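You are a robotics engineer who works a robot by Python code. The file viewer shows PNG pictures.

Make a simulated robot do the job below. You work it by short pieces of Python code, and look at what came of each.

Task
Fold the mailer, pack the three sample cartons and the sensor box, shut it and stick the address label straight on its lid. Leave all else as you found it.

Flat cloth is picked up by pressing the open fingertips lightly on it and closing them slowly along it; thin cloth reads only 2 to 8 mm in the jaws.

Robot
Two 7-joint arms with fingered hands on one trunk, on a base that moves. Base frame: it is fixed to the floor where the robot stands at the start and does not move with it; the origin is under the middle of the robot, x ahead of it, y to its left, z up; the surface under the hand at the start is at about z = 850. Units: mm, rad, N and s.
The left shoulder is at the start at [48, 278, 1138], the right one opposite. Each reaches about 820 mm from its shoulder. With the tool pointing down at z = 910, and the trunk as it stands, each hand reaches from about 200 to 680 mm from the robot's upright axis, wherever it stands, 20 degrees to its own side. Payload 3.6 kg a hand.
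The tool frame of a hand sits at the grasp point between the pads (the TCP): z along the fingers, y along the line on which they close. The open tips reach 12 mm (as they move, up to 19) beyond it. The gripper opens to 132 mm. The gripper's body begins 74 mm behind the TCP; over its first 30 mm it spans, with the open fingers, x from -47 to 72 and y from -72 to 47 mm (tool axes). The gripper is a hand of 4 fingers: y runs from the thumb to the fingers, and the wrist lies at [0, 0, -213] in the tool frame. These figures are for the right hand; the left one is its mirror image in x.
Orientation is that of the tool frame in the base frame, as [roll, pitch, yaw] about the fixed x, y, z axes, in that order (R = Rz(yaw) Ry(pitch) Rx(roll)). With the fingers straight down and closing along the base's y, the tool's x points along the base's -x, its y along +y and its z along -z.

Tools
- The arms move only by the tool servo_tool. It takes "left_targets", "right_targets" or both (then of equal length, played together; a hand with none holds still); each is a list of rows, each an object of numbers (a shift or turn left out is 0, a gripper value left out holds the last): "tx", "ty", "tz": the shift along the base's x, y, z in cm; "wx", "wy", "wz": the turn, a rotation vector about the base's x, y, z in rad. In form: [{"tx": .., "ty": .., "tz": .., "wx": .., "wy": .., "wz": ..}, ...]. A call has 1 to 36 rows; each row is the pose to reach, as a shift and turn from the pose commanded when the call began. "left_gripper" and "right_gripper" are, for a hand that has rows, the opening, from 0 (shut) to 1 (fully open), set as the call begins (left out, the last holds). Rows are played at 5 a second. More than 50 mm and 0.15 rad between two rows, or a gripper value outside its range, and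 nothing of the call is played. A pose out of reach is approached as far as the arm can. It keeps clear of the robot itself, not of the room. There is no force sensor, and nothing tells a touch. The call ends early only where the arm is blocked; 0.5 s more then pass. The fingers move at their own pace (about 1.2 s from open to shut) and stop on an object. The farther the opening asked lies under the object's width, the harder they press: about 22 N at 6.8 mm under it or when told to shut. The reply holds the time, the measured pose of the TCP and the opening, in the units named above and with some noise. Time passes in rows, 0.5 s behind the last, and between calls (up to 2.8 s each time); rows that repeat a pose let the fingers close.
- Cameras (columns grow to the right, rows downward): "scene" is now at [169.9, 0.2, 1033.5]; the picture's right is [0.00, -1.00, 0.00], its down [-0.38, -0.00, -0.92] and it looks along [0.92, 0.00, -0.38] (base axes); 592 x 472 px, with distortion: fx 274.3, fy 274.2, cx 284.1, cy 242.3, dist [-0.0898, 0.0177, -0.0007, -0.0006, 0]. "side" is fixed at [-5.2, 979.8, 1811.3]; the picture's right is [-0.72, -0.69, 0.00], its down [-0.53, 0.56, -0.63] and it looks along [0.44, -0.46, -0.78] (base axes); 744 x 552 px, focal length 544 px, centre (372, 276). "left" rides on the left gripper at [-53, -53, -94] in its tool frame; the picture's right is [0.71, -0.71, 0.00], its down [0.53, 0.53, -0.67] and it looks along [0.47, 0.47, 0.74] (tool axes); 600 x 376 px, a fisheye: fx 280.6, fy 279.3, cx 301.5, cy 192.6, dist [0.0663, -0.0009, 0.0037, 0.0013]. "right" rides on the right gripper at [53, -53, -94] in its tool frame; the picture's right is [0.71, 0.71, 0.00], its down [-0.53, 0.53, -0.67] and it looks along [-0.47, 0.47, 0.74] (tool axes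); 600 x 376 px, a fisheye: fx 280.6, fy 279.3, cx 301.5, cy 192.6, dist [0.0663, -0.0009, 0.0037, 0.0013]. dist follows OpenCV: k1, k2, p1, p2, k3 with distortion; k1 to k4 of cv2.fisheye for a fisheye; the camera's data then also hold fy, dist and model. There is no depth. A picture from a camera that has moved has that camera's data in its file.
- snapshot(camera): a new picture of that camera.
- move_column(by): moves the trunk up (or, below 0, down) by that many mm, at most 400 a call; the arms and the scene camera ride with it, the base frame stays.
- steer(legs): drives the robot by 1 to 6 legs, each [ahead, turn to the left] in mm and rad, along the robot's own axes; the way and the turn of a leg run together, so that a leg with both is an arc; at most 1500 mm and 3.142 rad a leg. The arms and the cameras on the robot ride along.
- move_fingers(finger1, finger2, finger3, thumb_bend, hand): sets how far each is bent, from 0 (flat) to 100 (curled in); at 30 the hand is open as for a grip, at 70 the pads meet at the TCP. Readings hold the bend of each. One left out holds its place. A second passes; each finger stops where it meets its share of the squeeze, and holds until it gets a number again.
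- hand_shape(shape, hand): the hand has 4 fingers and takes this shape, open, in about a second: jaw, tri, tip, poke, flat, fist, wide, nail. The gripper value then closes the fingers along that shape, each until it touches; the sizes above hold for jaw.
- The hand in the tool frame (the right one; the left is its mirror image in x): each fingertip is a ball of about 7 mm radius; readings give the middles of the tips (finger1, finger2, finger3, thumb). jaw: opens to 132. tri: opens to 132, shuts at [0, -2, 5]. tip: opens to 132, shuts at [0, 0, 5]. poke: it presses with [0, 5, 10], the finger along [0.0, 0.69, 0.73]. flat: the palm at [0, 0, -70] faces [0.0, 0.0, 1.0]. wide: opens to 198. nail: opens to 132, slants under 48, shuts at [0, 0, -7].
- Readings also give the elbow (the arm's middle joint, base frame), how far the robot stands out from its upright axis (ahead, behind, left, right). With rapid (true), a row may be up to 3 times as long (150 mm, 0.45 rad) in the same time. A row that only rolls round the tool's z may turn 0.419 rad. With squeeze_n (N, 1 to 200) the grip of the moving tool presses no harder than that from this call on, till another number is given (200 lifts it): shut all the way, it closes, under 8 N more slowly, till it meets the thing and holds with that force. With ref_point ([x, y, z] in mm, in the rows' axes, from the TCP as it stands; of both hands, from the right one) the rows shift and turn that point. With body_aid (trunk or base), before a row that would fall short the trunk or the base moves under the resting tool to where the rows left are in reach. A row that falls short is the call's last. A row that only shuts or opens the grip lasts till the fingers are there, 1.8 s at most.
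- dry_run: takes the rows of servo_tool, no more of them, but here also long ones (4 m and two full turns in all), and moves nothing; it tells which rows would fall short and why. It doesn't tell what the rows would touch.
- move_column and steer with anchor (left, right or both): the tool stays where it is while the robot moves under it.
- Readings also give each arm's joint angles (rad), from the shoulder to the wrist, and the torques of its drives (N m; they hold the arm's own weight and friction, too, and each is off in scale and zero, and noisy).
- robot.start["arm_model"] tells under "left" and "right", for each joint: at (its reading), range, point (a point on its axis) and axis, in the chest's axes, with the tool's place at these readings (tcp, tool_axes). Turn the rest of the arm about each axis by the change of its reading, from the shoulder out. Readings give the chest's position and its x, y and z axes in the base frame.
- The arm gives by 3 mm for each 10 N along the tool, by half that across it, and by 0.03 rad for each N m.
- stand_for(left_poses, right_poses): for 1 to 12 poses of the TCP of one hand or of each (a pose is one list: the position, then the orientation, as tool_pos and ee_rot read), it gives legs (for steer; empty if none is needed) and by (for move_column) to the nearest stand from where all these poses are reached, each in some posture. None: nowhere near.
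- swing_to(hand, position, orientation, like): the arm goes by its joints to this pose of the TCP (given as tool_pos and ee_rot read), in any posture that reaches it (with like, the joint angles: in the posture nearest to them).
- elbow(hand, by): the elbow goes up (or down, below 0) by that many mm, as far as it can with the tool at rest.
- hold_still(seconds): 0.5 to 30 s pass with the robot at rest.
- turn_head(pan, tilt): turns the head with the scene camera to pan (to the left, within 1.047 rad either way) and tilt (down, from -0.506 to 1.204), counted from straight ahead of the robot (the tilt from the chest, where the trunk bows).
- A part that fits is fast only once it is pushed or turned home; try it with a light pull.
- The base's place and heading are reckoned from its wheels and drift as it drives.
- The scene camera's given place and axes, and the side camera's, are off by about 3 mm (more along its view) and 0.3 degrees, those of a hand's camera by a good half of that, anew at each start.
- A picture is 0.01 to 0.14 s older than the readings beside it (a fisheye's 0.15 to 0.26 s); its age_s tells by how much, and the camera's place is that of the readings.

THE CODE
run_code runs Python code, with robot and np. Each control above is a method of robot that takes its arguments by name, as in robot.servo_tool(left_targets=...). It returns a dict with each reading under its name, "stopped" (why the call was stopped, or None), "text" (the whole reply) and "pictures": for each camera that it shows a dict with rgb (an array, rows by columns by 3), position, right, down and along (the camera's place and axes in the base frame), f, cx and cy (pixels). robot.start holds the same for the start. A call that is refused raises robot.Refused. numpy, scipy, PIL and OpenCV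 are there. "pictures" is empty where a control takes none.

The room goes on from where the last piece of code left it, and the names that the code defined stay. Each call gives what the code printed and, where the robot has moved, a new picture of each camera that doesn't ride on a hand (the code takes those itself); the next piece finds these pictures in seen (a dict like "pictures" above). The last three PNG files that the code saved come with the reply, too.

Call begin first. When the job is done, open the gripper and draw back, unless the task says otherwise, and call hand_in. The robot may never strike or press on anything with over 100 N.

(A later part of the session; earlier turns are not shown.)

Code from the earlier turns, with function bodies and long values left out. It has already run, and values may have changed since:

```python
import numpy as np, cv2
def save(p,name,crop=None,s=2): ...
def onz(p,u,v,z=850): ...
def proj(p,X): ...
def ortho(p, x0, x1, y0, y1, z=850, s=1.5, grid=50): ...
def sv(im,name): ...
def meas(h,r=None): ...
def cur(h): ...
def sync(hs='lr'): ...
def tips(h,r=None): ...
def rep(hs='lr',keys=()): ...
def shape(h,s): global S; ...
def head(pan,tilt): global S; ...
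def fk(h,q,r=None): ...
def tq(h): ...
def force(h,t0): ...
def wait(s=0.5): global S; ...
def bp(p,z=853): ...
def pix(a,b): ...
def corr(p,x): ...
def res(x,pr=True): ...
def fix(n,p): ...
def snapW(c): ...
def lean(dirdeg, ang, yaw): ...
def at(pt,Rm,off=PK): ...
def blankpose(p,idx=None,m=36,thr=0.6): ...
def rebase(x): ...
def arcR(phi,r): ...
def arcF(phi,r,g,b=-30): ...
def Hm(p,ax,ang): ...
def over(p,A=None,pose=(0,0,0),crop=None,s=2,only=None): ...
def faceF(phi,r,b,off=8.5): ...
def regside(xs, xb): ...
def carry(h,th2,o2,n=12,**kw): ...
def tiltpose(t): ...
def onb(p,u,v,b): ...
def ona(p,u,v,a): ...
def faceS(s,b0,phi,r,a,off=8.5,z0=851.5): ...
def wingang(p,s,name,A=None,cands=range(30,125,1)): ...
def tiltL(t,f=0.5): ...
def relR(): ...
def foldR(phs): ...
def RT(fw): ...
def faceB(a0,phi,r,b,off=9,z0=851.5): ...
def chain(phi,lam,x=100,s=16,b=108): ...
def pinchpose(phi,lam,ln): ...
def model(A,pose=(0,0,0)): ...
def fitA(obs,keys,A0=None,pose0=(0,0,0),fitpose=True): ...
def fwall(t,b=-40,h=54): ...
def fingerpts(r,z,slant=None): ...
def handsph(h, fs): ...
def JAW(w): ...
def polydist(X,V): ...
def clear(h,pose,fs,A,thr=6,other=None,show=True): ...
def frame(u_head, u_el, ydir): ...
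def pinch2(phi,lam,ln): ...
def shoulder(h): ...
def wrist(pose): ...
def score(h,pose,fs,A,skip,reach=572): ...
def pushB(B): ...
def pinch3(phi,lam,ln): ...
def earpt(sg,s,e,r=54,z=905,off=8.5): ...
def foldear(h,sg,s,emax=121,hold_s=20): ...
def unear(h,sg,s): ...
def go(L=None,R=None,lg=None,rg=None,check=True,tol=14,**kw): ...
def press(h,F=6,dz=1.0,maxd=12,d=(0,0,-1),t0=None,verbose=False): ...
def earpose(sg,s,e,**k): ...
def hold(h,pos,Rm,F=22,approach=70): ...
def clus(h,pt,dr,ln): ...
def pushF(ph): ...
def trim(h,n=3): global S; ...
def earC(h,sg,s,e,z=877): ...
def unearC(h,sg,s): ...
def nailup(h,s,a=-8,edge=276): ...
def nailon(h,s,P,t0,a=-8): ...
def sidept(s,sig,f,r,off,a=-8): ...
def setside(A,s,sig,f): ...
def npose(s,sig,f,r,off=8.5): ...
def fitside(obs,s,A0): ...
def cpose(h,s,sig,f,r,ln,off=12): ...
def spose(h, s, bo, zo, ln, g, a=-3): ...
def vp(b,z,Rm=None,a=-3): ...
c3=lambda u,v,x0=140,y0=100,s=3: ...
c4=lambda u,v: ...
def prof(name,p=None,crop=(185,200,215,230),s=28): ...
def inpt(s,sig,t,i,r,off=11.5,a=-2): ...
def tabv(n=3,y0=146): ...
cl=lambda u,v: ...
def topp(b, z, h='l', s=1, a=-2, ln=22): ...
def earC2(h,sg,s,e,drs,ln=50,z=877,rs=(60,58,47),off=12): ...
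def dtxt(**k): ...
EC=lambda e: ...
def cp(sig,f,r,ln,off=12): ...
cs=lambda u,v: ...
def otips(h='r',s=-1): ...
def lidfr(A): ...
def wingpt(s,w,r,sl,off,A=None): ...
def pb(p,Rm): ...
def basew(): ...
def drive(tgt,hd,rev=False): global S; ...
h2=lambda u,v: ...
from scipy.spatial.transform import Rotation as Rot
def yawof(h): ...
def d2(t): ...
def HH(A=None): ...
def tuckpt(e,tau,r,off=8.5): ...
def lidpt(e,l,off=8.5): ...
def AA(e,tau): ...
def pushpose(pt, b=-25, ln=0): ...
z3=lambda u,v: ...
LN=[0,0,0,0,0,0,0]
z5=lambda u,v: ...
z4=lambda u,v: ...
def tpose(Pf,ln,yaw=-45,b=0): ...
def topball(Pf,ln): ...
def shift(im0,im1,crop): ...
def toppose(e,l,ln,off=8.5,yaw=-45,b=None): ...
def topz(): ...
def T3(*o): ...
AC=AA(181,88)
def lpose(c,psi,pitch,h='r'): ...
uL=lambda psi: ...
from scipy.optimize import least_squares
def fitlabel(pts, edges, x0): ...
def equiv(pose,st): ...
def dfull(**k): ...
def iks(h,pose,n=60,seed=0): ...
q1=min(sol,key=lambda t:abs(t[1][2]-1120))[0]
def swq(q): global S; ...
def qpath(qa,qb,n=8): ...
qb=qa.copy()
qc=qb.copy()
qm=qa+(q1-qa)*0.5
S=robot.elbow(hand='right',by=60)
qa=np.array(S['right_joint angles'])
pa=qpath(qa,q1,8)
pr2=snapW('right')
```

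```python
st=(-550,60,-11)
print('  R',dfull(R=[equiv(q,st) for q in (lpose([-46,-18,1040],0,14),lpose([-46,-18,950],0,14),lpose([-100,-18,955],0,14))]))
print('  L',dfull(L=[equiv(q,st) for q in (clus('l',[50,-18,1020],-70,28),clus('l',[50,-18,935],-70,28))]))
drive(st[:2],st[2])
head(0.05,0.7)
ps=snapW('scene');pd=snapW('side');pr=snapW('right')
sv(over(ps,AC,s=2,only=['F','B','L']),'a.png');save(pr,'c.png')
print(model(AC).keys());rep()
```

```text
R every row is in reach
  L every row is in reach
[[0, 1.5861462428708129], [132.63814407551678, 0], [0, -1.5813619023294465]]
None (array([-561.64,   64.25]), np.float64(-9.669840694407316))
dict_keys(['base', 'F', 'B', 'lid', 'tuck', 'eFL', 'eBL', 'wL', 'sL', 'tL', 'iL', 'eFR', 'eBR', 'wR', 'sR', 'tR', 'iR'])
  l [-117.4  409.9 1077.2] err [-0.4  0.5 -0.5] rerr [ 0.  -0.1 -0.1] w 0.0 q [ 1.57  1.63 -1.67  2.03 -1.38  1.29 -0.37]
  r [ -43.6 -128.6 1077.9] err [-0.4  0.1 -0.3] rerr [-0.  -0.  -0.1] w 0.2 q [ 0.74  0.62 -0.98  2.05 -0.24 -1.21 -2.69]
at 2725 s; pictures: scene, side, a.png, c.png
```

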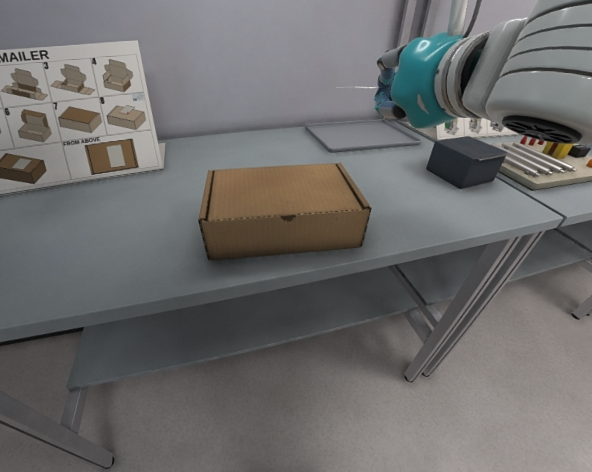

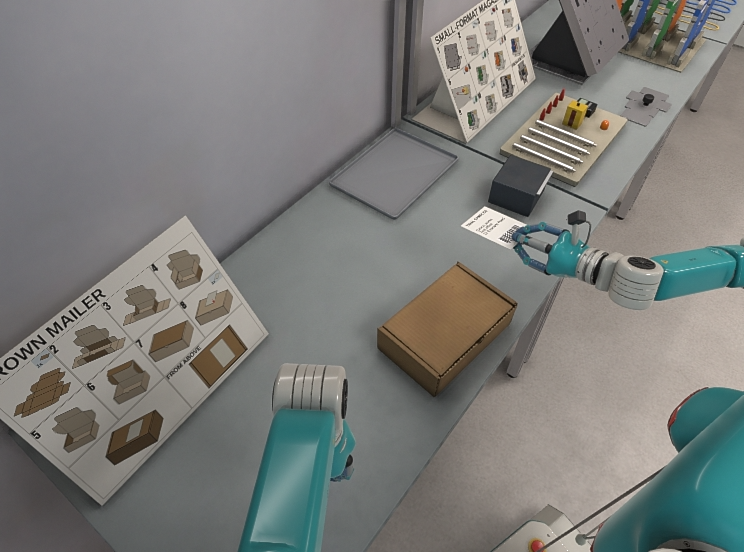

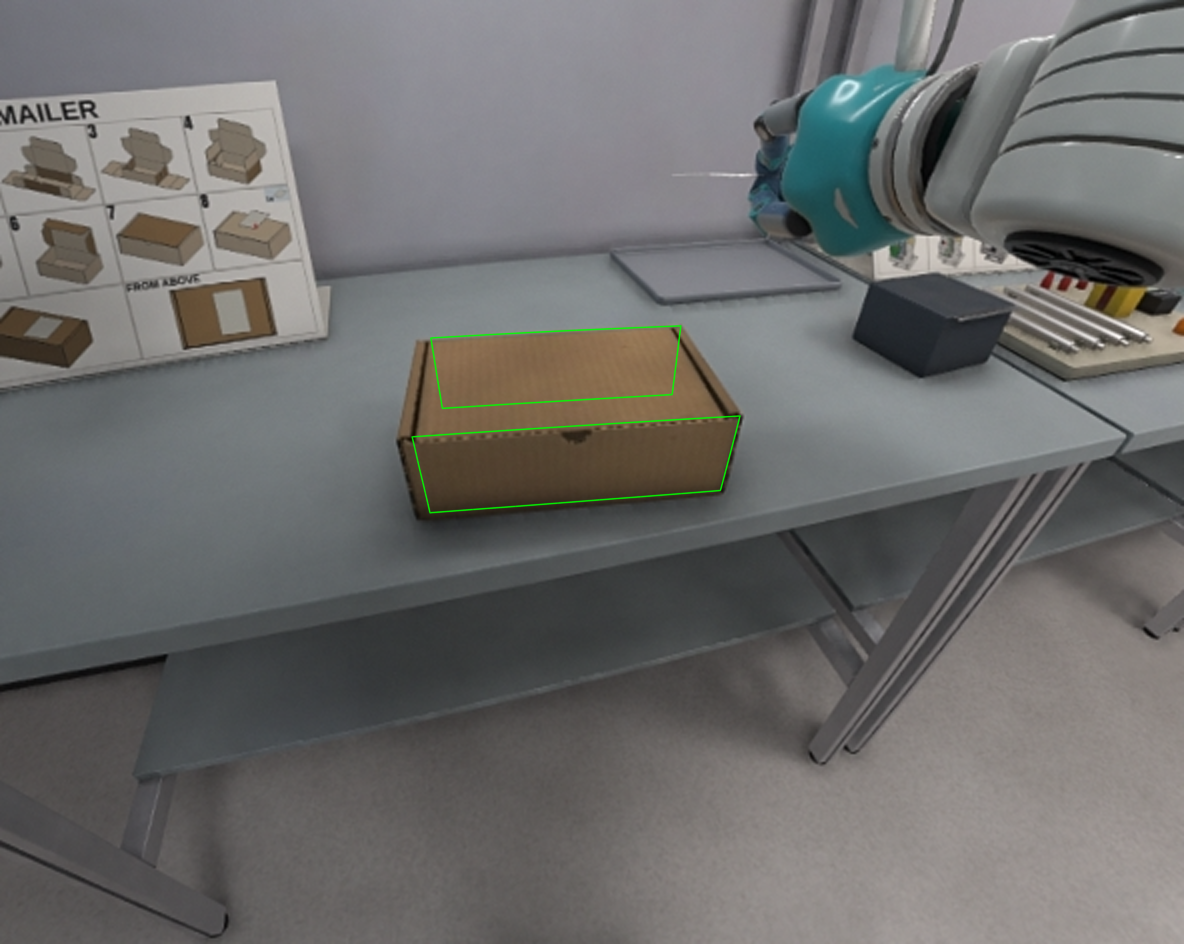

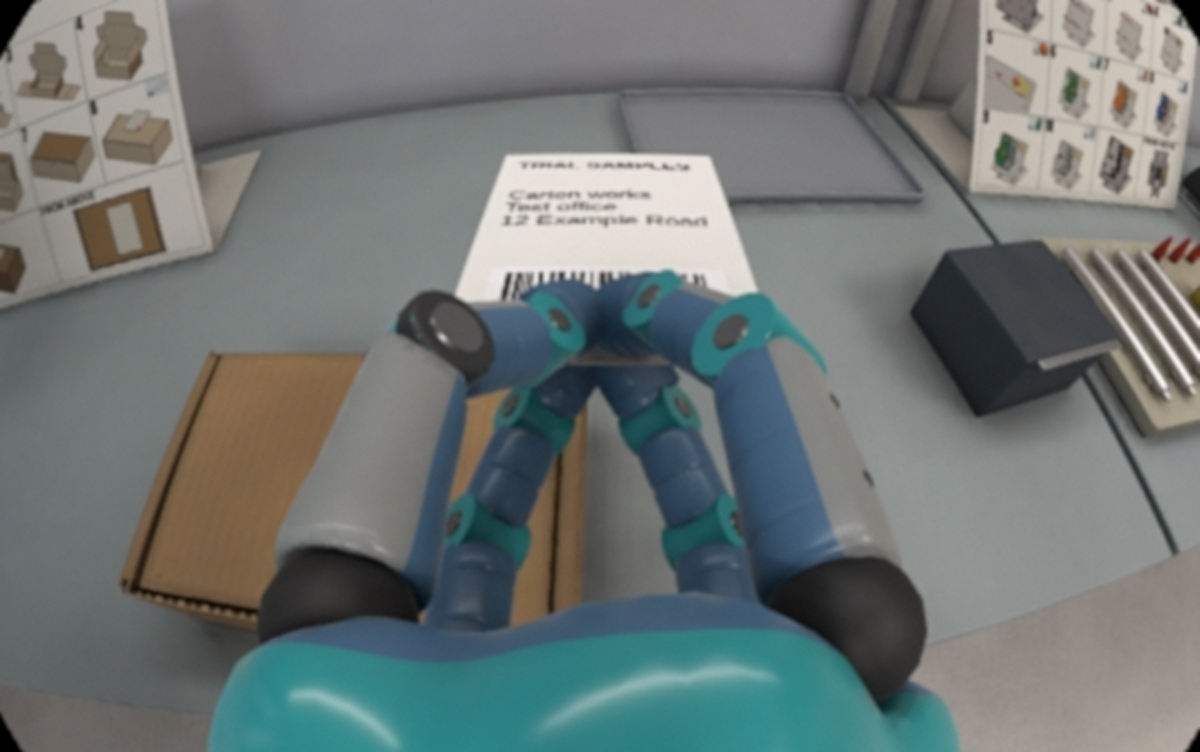

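```python
obs=[(ps,'F',1,h2(403,438)),(ps,'F',2,h2(738,415)),(ps,'F',3,h2(720,493)),(ps,'F',0,h2(422,517)),(ps,'B',1,h2(422,341)),(ps,'B',2,h2(673,327))]
x=fitA(obs,[],AC); regside((0,0,0),x[:3]); rebase(x[:3]);sync()
ps=snapW('scene');pd=snapW('side');pr=snapW('right')
sv(np.hstack([ortho(ps,-110,110,-150,150,925,2,50),ortho(pd,-110,110,-150,150,925,2,50)]),'a.png')
save(pd,'b.png',crop=(450,195,550,265),s=10);save(pr,'c.png',crop=(210,60,400,210),s=6)
print(basew());rep()
```

```text
fit [-3.57  5.53  0.8 ] res [ 0.7  1.6 -1.7  1.1 -2.3 -0.5  0.6  0.1  0.3 -0.3  0.6 -0.3]
(array([-557.2 ,   66.65]), np.float64(-10.588360656270117))
  l [-108.2  406.  1077.2] err [0. 0. 0.] rerr [0. 0. 0.] w 0.0 q [ 1.57  1.63 -1.67  2.03 -1.38  1.29 -0.37]
  r [ -41.9 -133.6 1077.9] err [0. 0. 0.] rerr [0. 0. 0.] w 0.2 q [ 0.74  0.62 -0.98  2.05 -0.24 -1.21 -2.69]
at 2725 s; pictures: a.png, b.png, c.png
```

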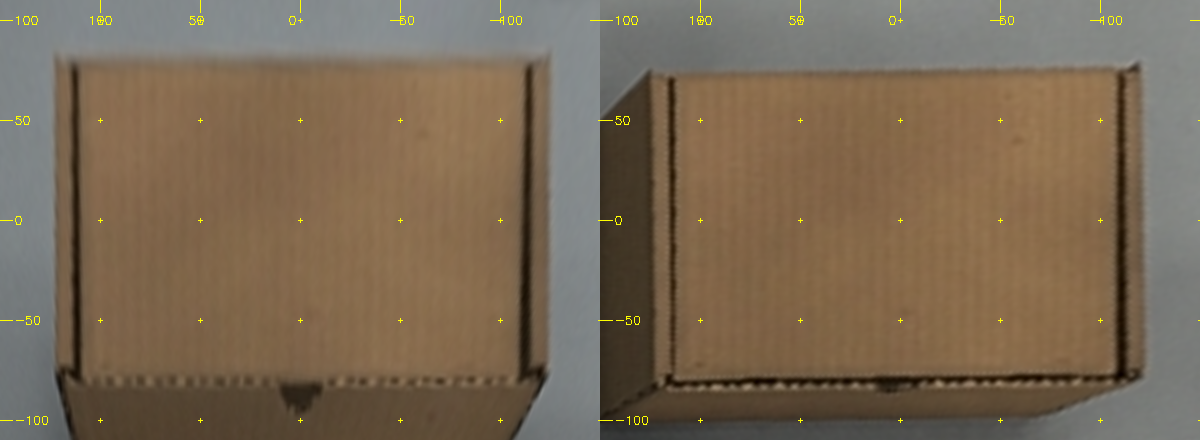

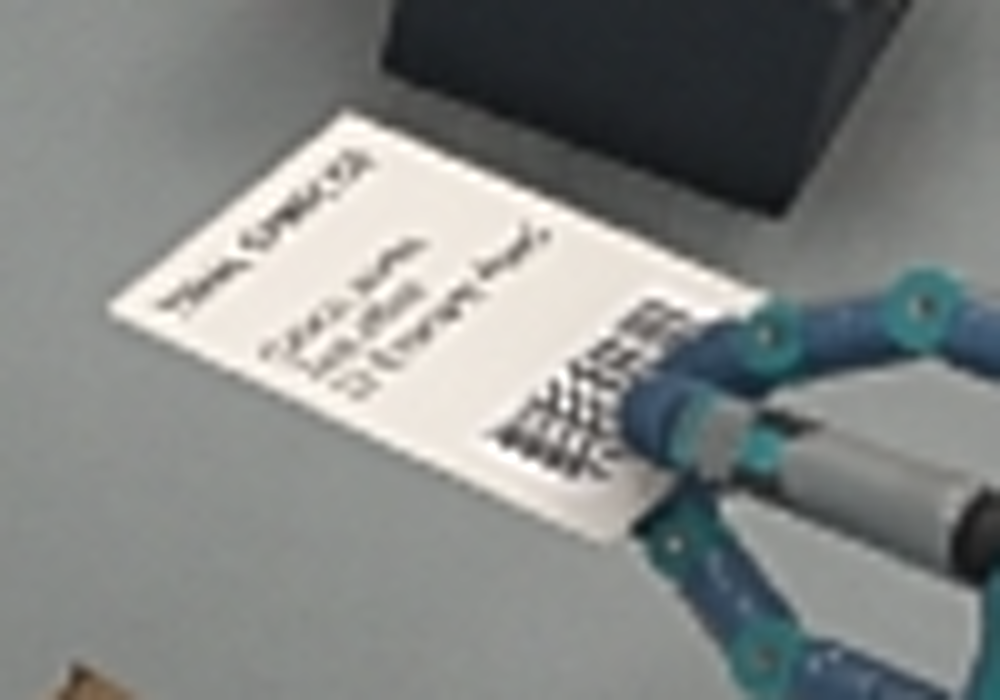

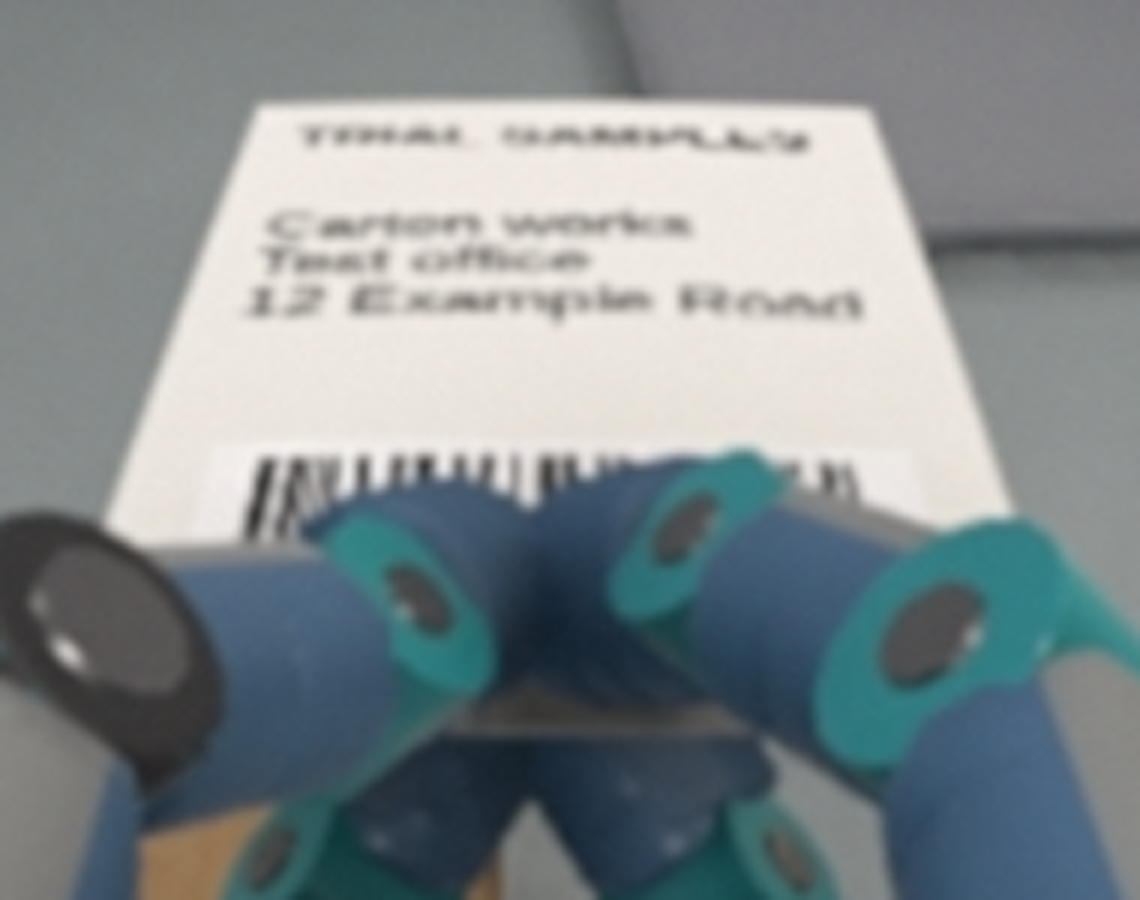

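```python
def labpts(x):
    Rm=Rot.from_euler('ZYX',x[3:6],degrees=True).as_matrix();N=np.array(x[:3])
    return N,Rm,np.array([N+Rm@[s,t,0] for s,t in ((113.7,38.15),(113.7,-38.15),(0,-38.15),(0,38.15))])
def fit6(pts,edges,x0):
    def rs(x):
        N,Rm,C=labpts(x);r=[]
        for p_,i,uv,w in pts: r+=list(w*(proj(p_,C[i])[0]-uv))
        for p_,i,uv,w in edges:
            q=proj(p_,np.linspace(C[i],C[(i+1)%4],60));k=np.argmin(np.linalg.norm(q[:-1]-uv,axis=1));d=q[k+1]-q[k];d/=np.linalg.norm(d)
            e=np.array(uv)-q[k];r.append(w*(d[0]*e[1]-d[1]*e[0]))
        return np.array(r)
    s=least_squares(rs,x0);print(s.x.round(1),np.round(s.fun,1));return s.x
cr=lambda u,v:np.array(c3(u,v,210,60,6));cd=lambda u,v:np.array(c3(u,v,450,195,10))
ptsR=[(pr,0,cr(255,103),1),(pr,1,cr(872,107),1)];edR=[(pr,3,cr(103,520),1),(pr,1,cr(1015,515),1),(pr,2,cr(600,738),1)]
ptsD=[(pd,0,cd(103,310),.5),(pd,1,cd(347,108),.5),(pd,3,cd(597,549),.5)];edD=[(pd,1,cd(770,292),.5)]
ptsS=[(ps,0,np.array(h2(671,175)),.5)]
x0=[-45,-133,1078,0,12,0]
xa=fit6(ptsR,edR,x0);xb=fit6(ptsR+ptsD+ptsS,edR+edD,x0);xc=fit6(ptsD+ptsS,edD,x0)
p,Rm=meas('r');print('tip centre',tips('r').mean(0),'tool z',Rm[:,2],np.degrees(np.arctan2(Rm[1,2],Rm[0,2])),np.degrees(np.arcsin(-Rm[2,2])))
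```

```text
[ -45.6 -133.1 1080.     0.3    9.7   -0.2] [ 0.1 -0.  -0.1 -0.   0.   0.   0. ]
[ -44.9 -132.9 1079.4    0.3    9.6   -0.4] [ 0.3  0.1 -0.3 -0.2  1.  -0.2  1.1  0.3  0.9  0.1 -0.4 -0.5 -0.3 -0.4 -0.3 -0.2]
[ -40.1 -135.7 1075.6    1.     9.    -1. ] [ 0.2 -0.4  0.2 -0.2  0.1 -0.1 -0.4  0.3 -0.2]
tip centre [ -36.93 -133.76 1076.7 ] tool z [ 0.97  0.02 -0.24] 0.971894006016205 14.00990950201475
at 2725 s; pictures: none, as the robot has not moved
```

```python
def setinhand(x):
    global LN,LR
    N,Rl,_=labpts(x);p,Rm=meas('r');LN=Rm.T@(N-p);LR=Rm.T@Rl
setinhand((xa+xb)/2)
def toolfor(far,psi,pitch):
    Rl=Rot.from_euler('ZYX',[psi,pitch,0],degrees=True).as_matrix();N=np.array(far,float)-113.7*Rl[:,0];Rm=Rl@LR.T
    return N-Rm@LN,Rm
def labnow():
    p,Rm=meas('r');N=p+Rm@LN;e=Rot.from_matrix(Rm@LR).as_euler('ZYX',degrees=True);return np.r_[N,e]
for pit in (10,11,12,13,14):
    q=toolfor([57.5,-18,927],0,pit);print(pit,q[0].round(1))
    for g in (0,0.1,0.2): clear('r',q,JAW(g),AC,thr=10)
go(R=[toolfor([57.5,-18,1030],0,12),toolfor([57.5,-18,942],0,12)],step=18)
ps=snapW('scene');pd=snapW('side');pr=snapW('right')
print(labnow())
save(pd,'b.png',crop=(370,250,530,400),s=7);save(pr,'c.png',s=2);save(ps,'a.png',crop=(180,100,420,280),s=5)
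```

```text
10 [-51.1 -18.6 944.9]
    {'f2/F': -1.6, 'f3/F': -1.3, 'f2/lid': 0.5, 'f3/lid': 0.8, 'f2/tuck': 1.0, 'f3/tuck': 1.2, 'f2tip/lid': 2.8, 'f3tip/lid': 2.9}
    {'f2/F': -7.6, 'f3/F': -7.1, 'f2/lid': -4.1, 'f2/tuck': -4.0, 'f3/lid': -3.7, 'f3/tuck': -3.7, 'f2tip/lid': -1.3, 'f3tip/lid': -1.1, 'f3tip/tuck': 8.8, 'f2tip/tuck': 8.9}
    {'f2/F': -8.1, 'f2/lid': -7.7, 'f2/tuck': -7.7, 'f3/F': -7.6, 'f3/lid': -7.1, 'f3/tuck': -7.1, 'f2tip/lid': -5.5, 'f3tip/lid': -5.2, 'f3tip/tuck': 5.8, 'f2tip/tuck': 6.0}
11 [-50.8 -18.6 946.8]
    {'f2/F': 0.8, 'f3/F': 1.1, 'f2/lid': 2.6, 'f3/lid': 2.8, 'f2/tuck': 3.2, 'f3/tuck': 3.4, 'f2tip/lid': 4.7, 'f3tip/lid': 4.9}
    {'f2/F': -5.2, 'f3/F': -4.8, 'f2/lid': -1.8, 'f2/tuck': -1.8, 'f3/lid': -1.5, 'f3/tuck': -1.5, 'f2tip/lid': 0.6, 'f3tip/lid': 0.9, 'f3tip/tuck': 9.9, 'f2tip/tuck': 10.0}
    {'f2/F': -8.0, 'f3/F': -7.3, 'f2/lid': -5.5, 'f2/tuck': -5.5, 'f3/lid': -5.0, 'f3/tuck': -5.0, 'f2tip/lid': -3.5, 'f3tip/lid': -3.2, 'f3tip/tuck': 6.6, 'f2tip/tuck': 6.7}
12 [-50.4 -18.6 948.7]
    {'f2/F': 3.2, 'f3/F': 3.5, 'f2/lid': 4.7, 'f3/lid': 4.9, 'f2/tuck': 5.4, 'f3/tuck': 5.7, 'f2tip/lid': 6.7, 'f3tip/lid': 6.8}
    {'f2/F': -2.8, 'f3/F': -2.4, 'f2/lid': 0.5, 'f2/tuck': 0.5, 'f3/lid': 0.8, 'f3/tuck': 0.8, 'f2tip/lid': 2.6, 'f3tip/lid': 2.8}
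    {'f2/F': -6.3, 'f3/F': -5.6, 'f2/lid': -3.3, 'f2/tuck': -3.3, 'f3/lid': -2.8, 'f3/tuck': -2.8, 'f2tip/lid': -1.5, 'f3tip/lid': -1.2, 'f3tip/tuck': 7.6, 'f2tip/tuck': 7.7}
13 [-50.  -18.6 950.6]
    {'f2/F': 5.6, 'f3/F': 5.9, 'f2/lid': 6.8, 'f3/lid': 7.0, 'f2/tuck': 7.7, 'f3/tuck': 7.9, 'f2tip/lid': 8.6, 'f3tip/lid': 8.8}
    {'f2/F': -0.4, 'f3/F': 0.0, 'f2/lid': 2.7, 'f2/tuck': 2.8, 'f3/lid': 3.1, 'f3/tuck': 3.1, 'f2tip/lid': 4.6, 'f3tip/lid': 4.8}
    {'f2/F': -4.0, 'f3/F': -3.4, 'f2/lid': -1.0, 'f2/tuck': -1.0, 'f3/lid': -0.6, 'f3/tuck': -0.6, 'f2tip/lid': 0.5, 'f3tip/lid': 0.8, 'f3tip/tuck': 8.8, 'f2tip/tuck': 8.9}
14 [-49.6 -18.6 952.5]
    {'f2/F': 8.0, 'f3/F': 8.3, 'f2/lid': 8.8, 'f3/lid': 9.1, 'f2/tuck': 9.9}
    {'f2/F': 2.0, 'f3/F': 2.4, 'f2/lid': 5.0, 'f2/tuck': 5.0, 'f3/lid': 5.3, 'f3/tuck': 5.3, 'f2tip/lid': 6.5, 'f3tip/lid': 6.8}
    {'f2/F': -1.7, 'f3/F': -1.1, 'f2/lid': 1.3, 'f2/tuck': 1.3, 'f3/lid': 1.7, 'f3/tuck': 1.7, 'f2tip/lid': 2.5, 'f3tip/lid': 2.8}
  r [-49.9 -19.  963.2] err [ 0.6 -0.4 -0.5] rerr [-0.  -0.   0.6] w 0.6 q [ 0.69  0.26 -1.2   1.67 -0.52 -1.2  -2.51]
[-53.17 -18.42 965.14   0.62  11.95  -0.  ]
at 2728 s; pictures: scene, side, b.png, c.png, a.png
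```

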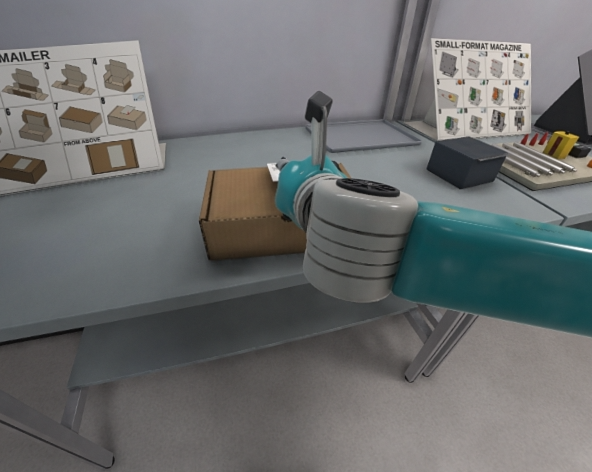

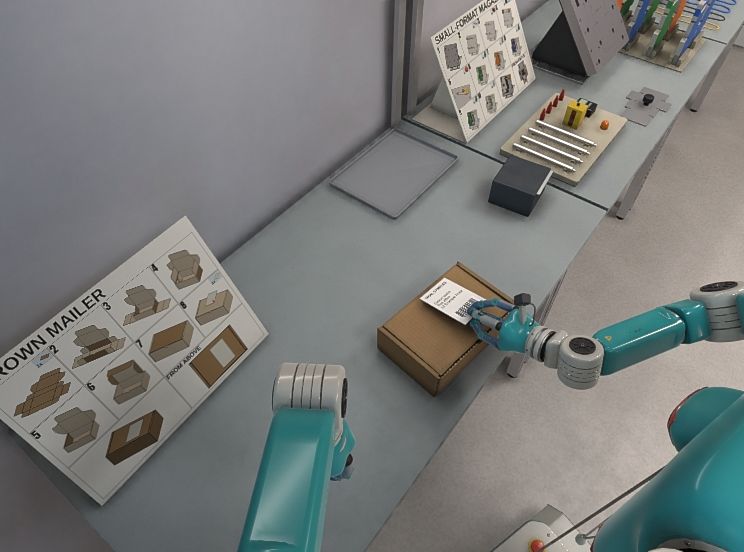

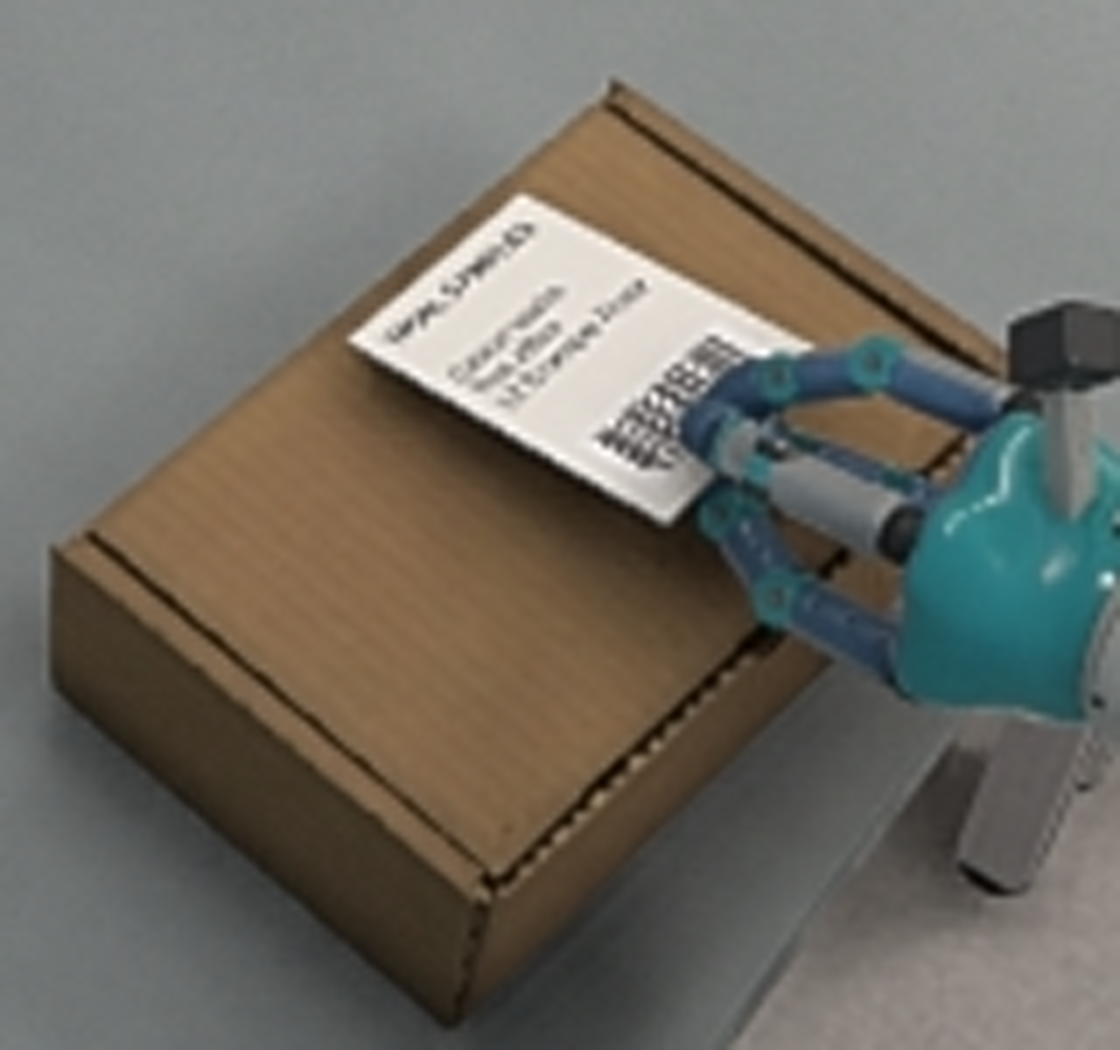

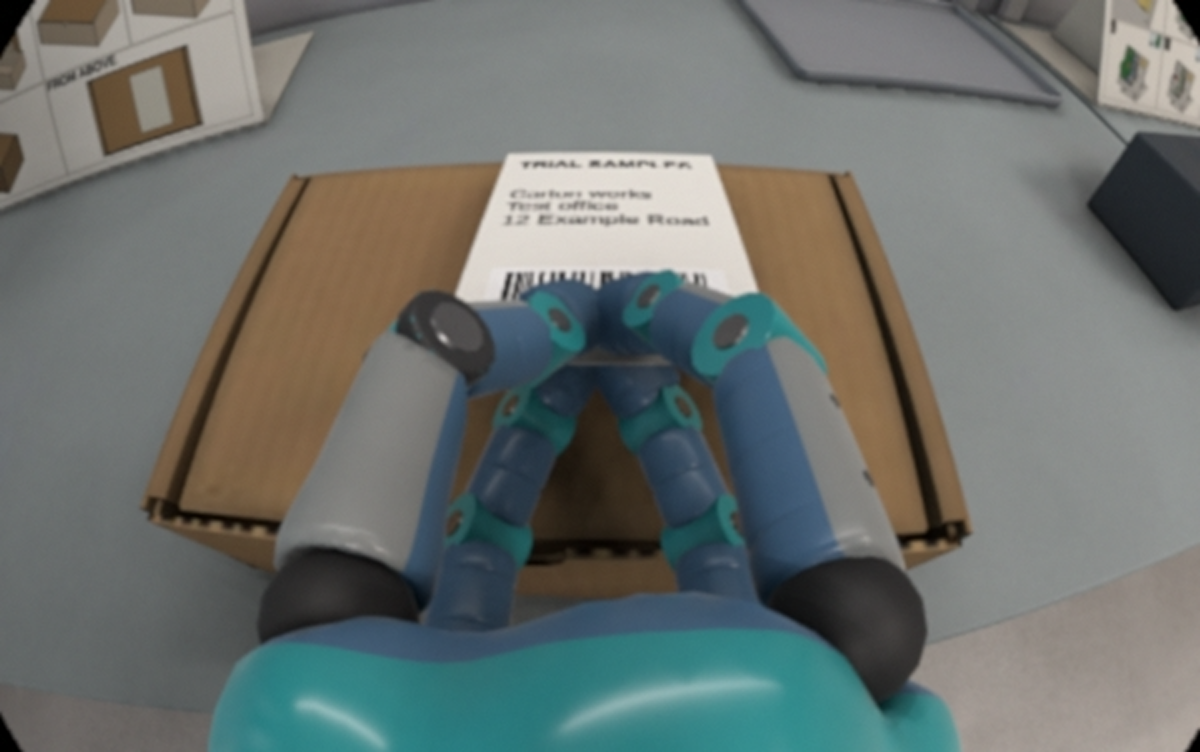

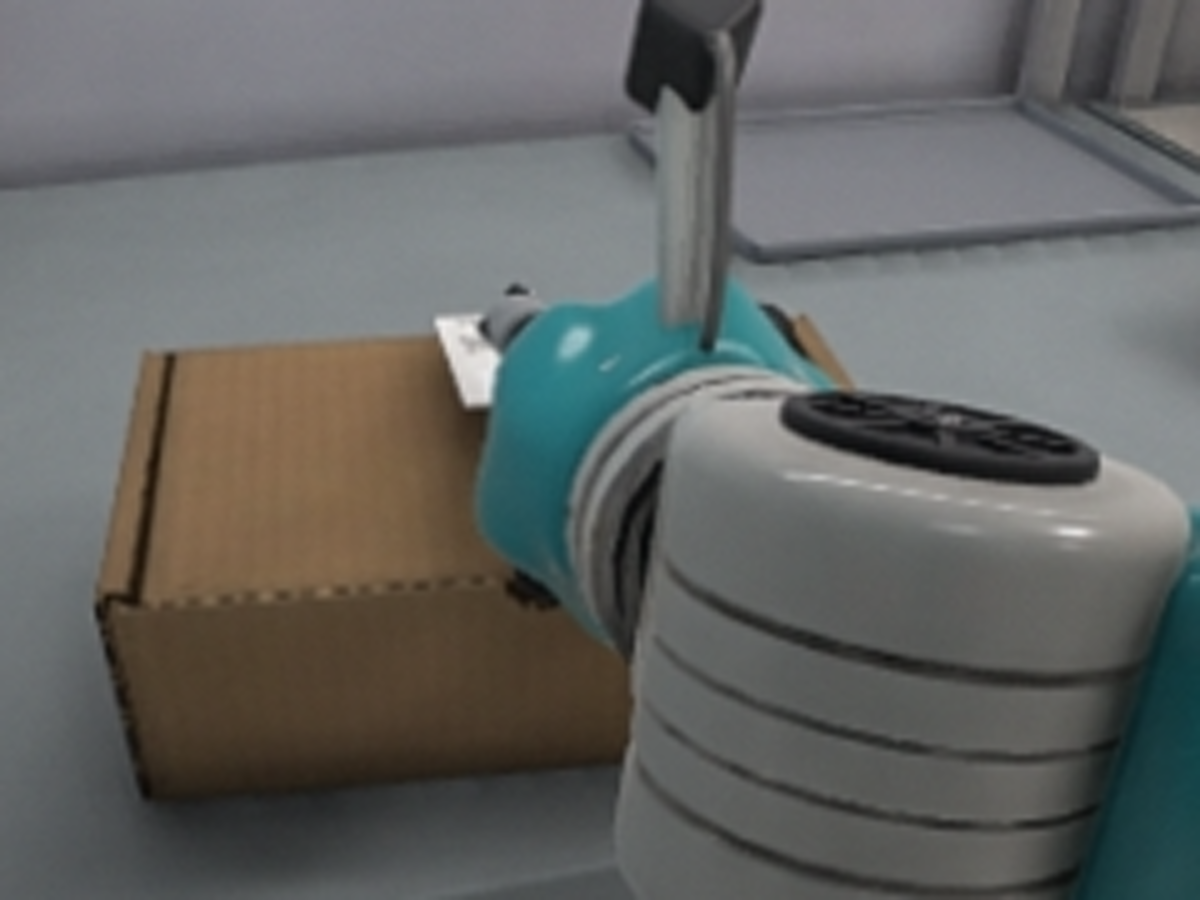

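```python
for nm,pp in (('L',[(306,178),(168,505)]),('R',[(834,175),(935,525)]),('back',[(312,175),(828,171)]),('front',[(146,500),(969,525)])):
    A_,B_=[onz(pr,*h2(*q),926) for q in pp];d=A_-B_;print(nm,A_.round(1),B_.round(1),np.degrees(np.arctan2(d[1],d[0])).round(2))
sv(np.hstack([ortho(pr,-110,110,-150,150,926,2,50),ortho(pd,-110,110,-150,150,926,2,50)]),'a.png')
save(pr,'c.png',crop=(210,60,400,210),s=6)
cd=lambda u,v:np.array(c3(u,v,370,250,7));cs=lambda u,v:np.array(c3(u,v,180,100,5))
fit6([(pd,0,cd(345,342),1),(pd,1,cd(523,192),1),(pd,3,cd(666,526),1),(ps,0,cs(433,317),1),(ps,3,cs(465,408),1)],[(pd,1,cd(812,347),1)],labnow())
```

```text
L [ 70.8 115.6 926. ] [-79.8 114.3 926. ] 0.52
R [  70.7 -112.6  926. ] [ -79.6 -109.4  926. ] -1.22
back [ 72.7 113.3 926. ] [  73.2 -110.6  926. ] 90.14
front [-79.1 124.2 926. ] [ -80.4 -120.8  926. ] 89.71
[-50.4 -20.6 961.4   1.2  11.2   0.9] [ 0.8 -1.   0.  -0.   0.1 -0.8 -0.9  0.6 -0.3  0.4 -0. ]
at 2728 s; pictures: a.png, c.png
```

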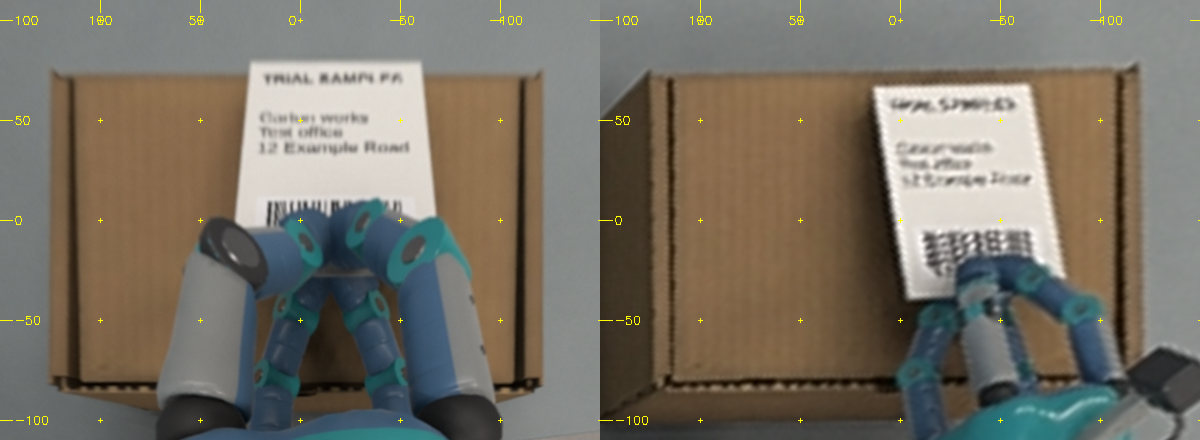

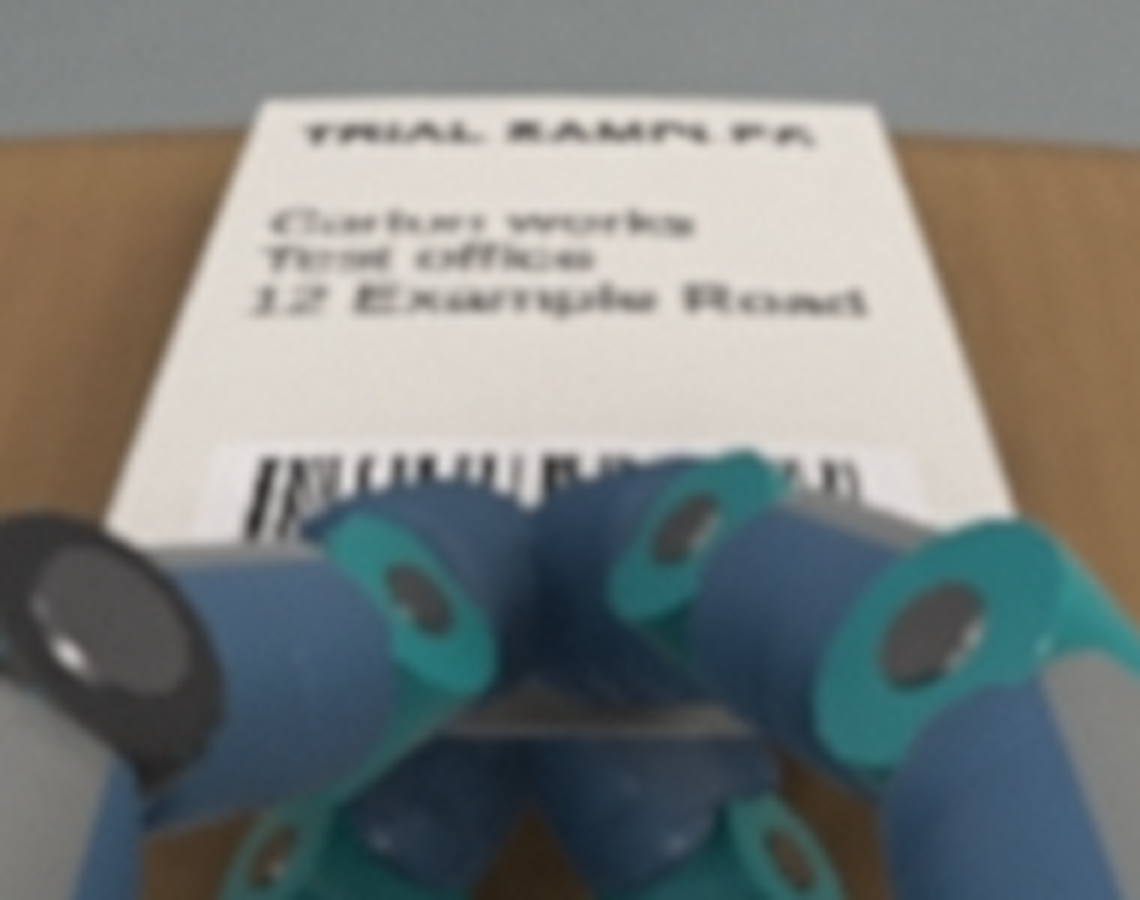

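```python
qL=clus('l',[52,-17,985],-75,25)
clear('l',clus('l',[52,-17,935],-75,25),JAW(0),AC,thr=30,other=('r',toolfor([56,-17,927],0,13.5),JAW(0.2)))
go(L=[clus('l',[30,150,1050],-75,25),qL],R=toolfor([55.5,-17,934],-0.3,13.5),step=25)
print(labnow());print(tips('l'))
pl=snapW('left');pr=snapW('right');save(pl,'a.png');save(pr,'c.png')
```

```text
{'f2tip/lid': -1.2, 'f3tip/lid': -1.0, 'f1tip/lid': 2.9, 'thtip/lid': 3.1, 'f2/lid': 5.3, 'f3/lid': 5.7, 'f2tip/B': 12.4, 'f2/B': 12.9, 'f1tip/B': 13.9, 'f1/lid': 16.1, 'th/lid': 16.6, 'f1/B': 18.3, 'thtip/B': 22.6, 'f3tip/B': 23.6}
  l [ 51.7 -15.6 989.6] err [ 0.2 -0.6  0.1] rerr [-0.   0.2  0.2] w 0.0 q [ 1.45  0.38 -1.48  0.88 -1.32  0.94 -1.23]
  r [-50.2 -15.6 959.5] err [1.6 1.4 1. ] rerr [ 0.1 -0.3  0.3] w 0.6 q [ 0.69  0.25 -1.2   1.66 -0.51 -1.21 -2.51]
[-53.43 -15.   961.51   0.04  13.24   0.15]
[[ 58.24 -20.42 986.93]
 [ 54.8  -15.09 982.68]
 [ 46.26 -14.68 982.15]
 [ 50.9  -20.1  986.57]]
at 2733 s; pictures: scene, side, a.png, c.png
```

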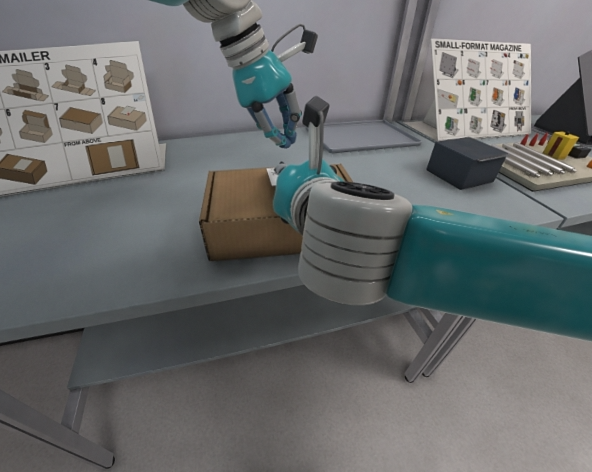

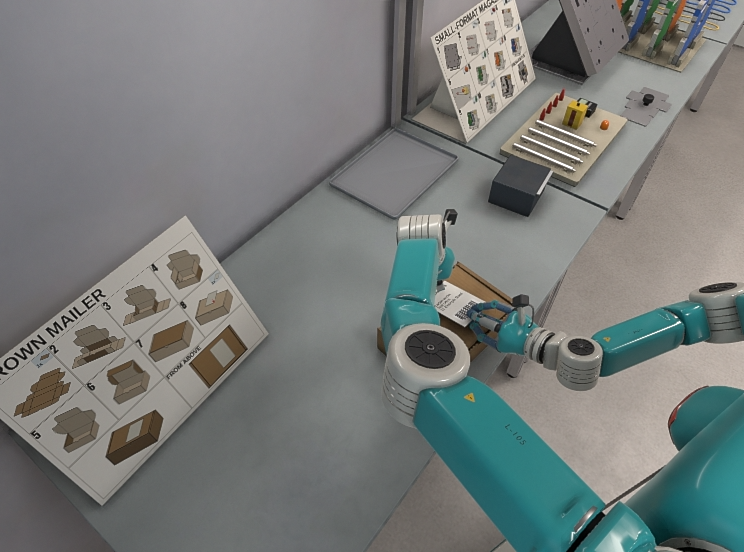

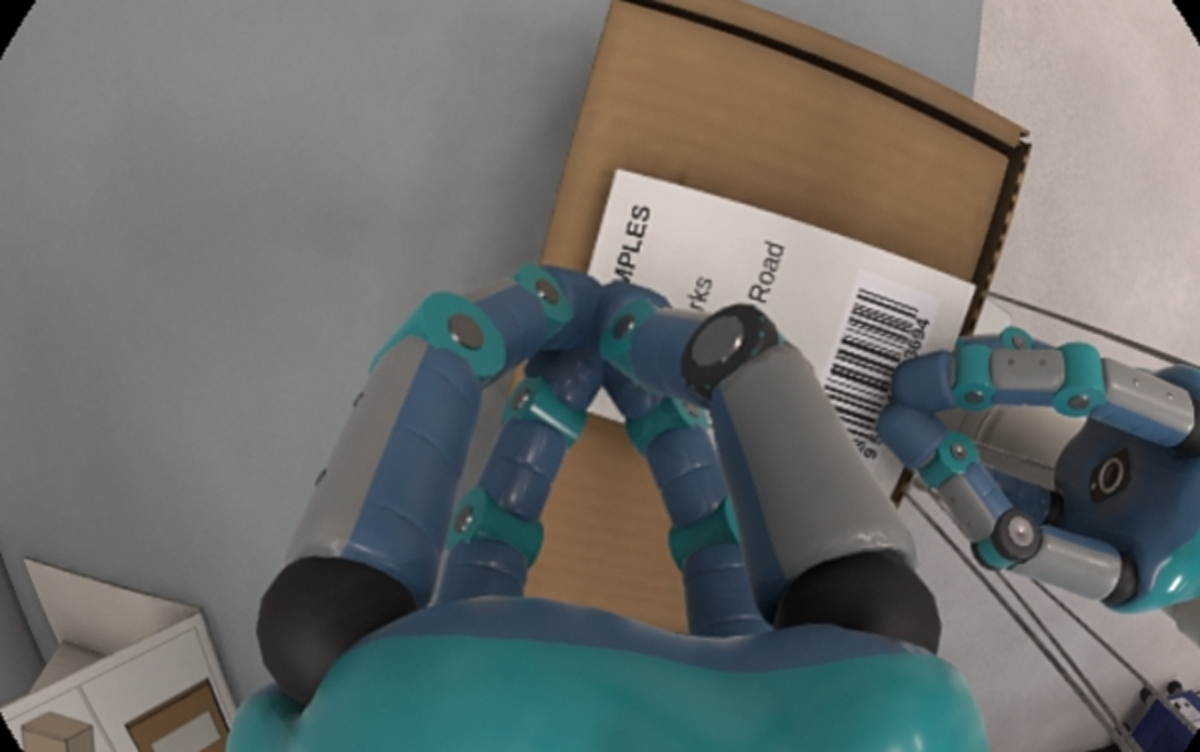

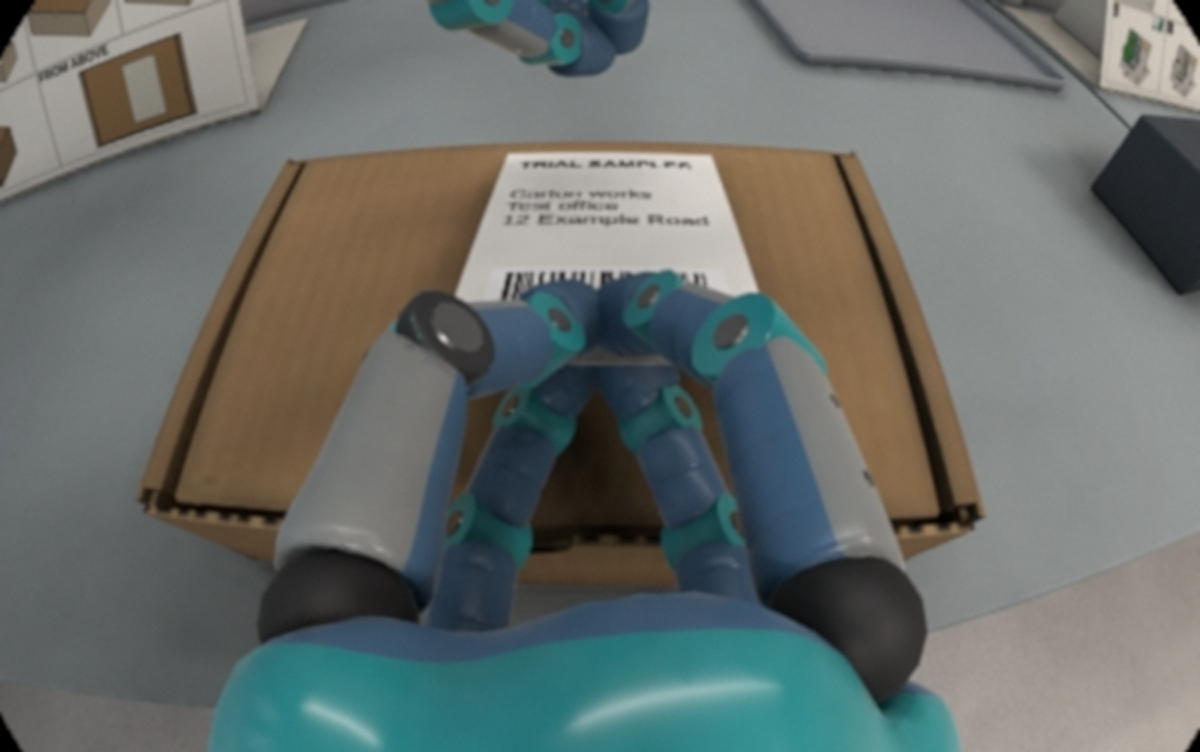

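```python
def faredge(p):
    g=p['rgb'][...,2].astype(float);out=[]
    for c0 in (262,335):
        col=g[60:86,c0:c0+10].mean(1);hi=col.max();lo=col[:6].mean();th=(hi+lo)/2;k=np.argmax(col>th);out.append(60+k-1+(th-col[k-1])/(col[k]-col[k-1]))
    return np.round(out,2)
print(faredge(pr));e0=faredge(pr)
for z in (930,928,926,924.5,923):
    go(R=toolfor([55.5,-18,z],-0.3,13.5),quiet=True)
    pr=snapW('right');e=faredge(pr);l=labnow();print(z,e,l.round(1),labpts(l)[2][:2].round(1).tolist())
    if (e0-e).mean()>0.5: break
pl=snapW('left');save(pl,'a.png');save(pr,'c.png')
sv(np.hstack([ortho(pl,-110,110,-150,150,927,2,50),ortho(pr,-110,110,-150,150,927,2,50)]),'b.png')
```

```text
[76.5  77.16]
930 [76.52 77.18] [-54.9 -16.5 956.5   0.   13.2   0.2] [[55.8, 21.7, 930.6], [55.8, -54.6, 930.4]]
928 [74.63 75.27] [-54.6 -16.5 955.3   0.   13.2   0.2] [[56.1, 21.7, 929.4], [56.1, -54.6, 929.2]]
at 2734 s; pictures: scene, side, a.png, c.png, b.png
```

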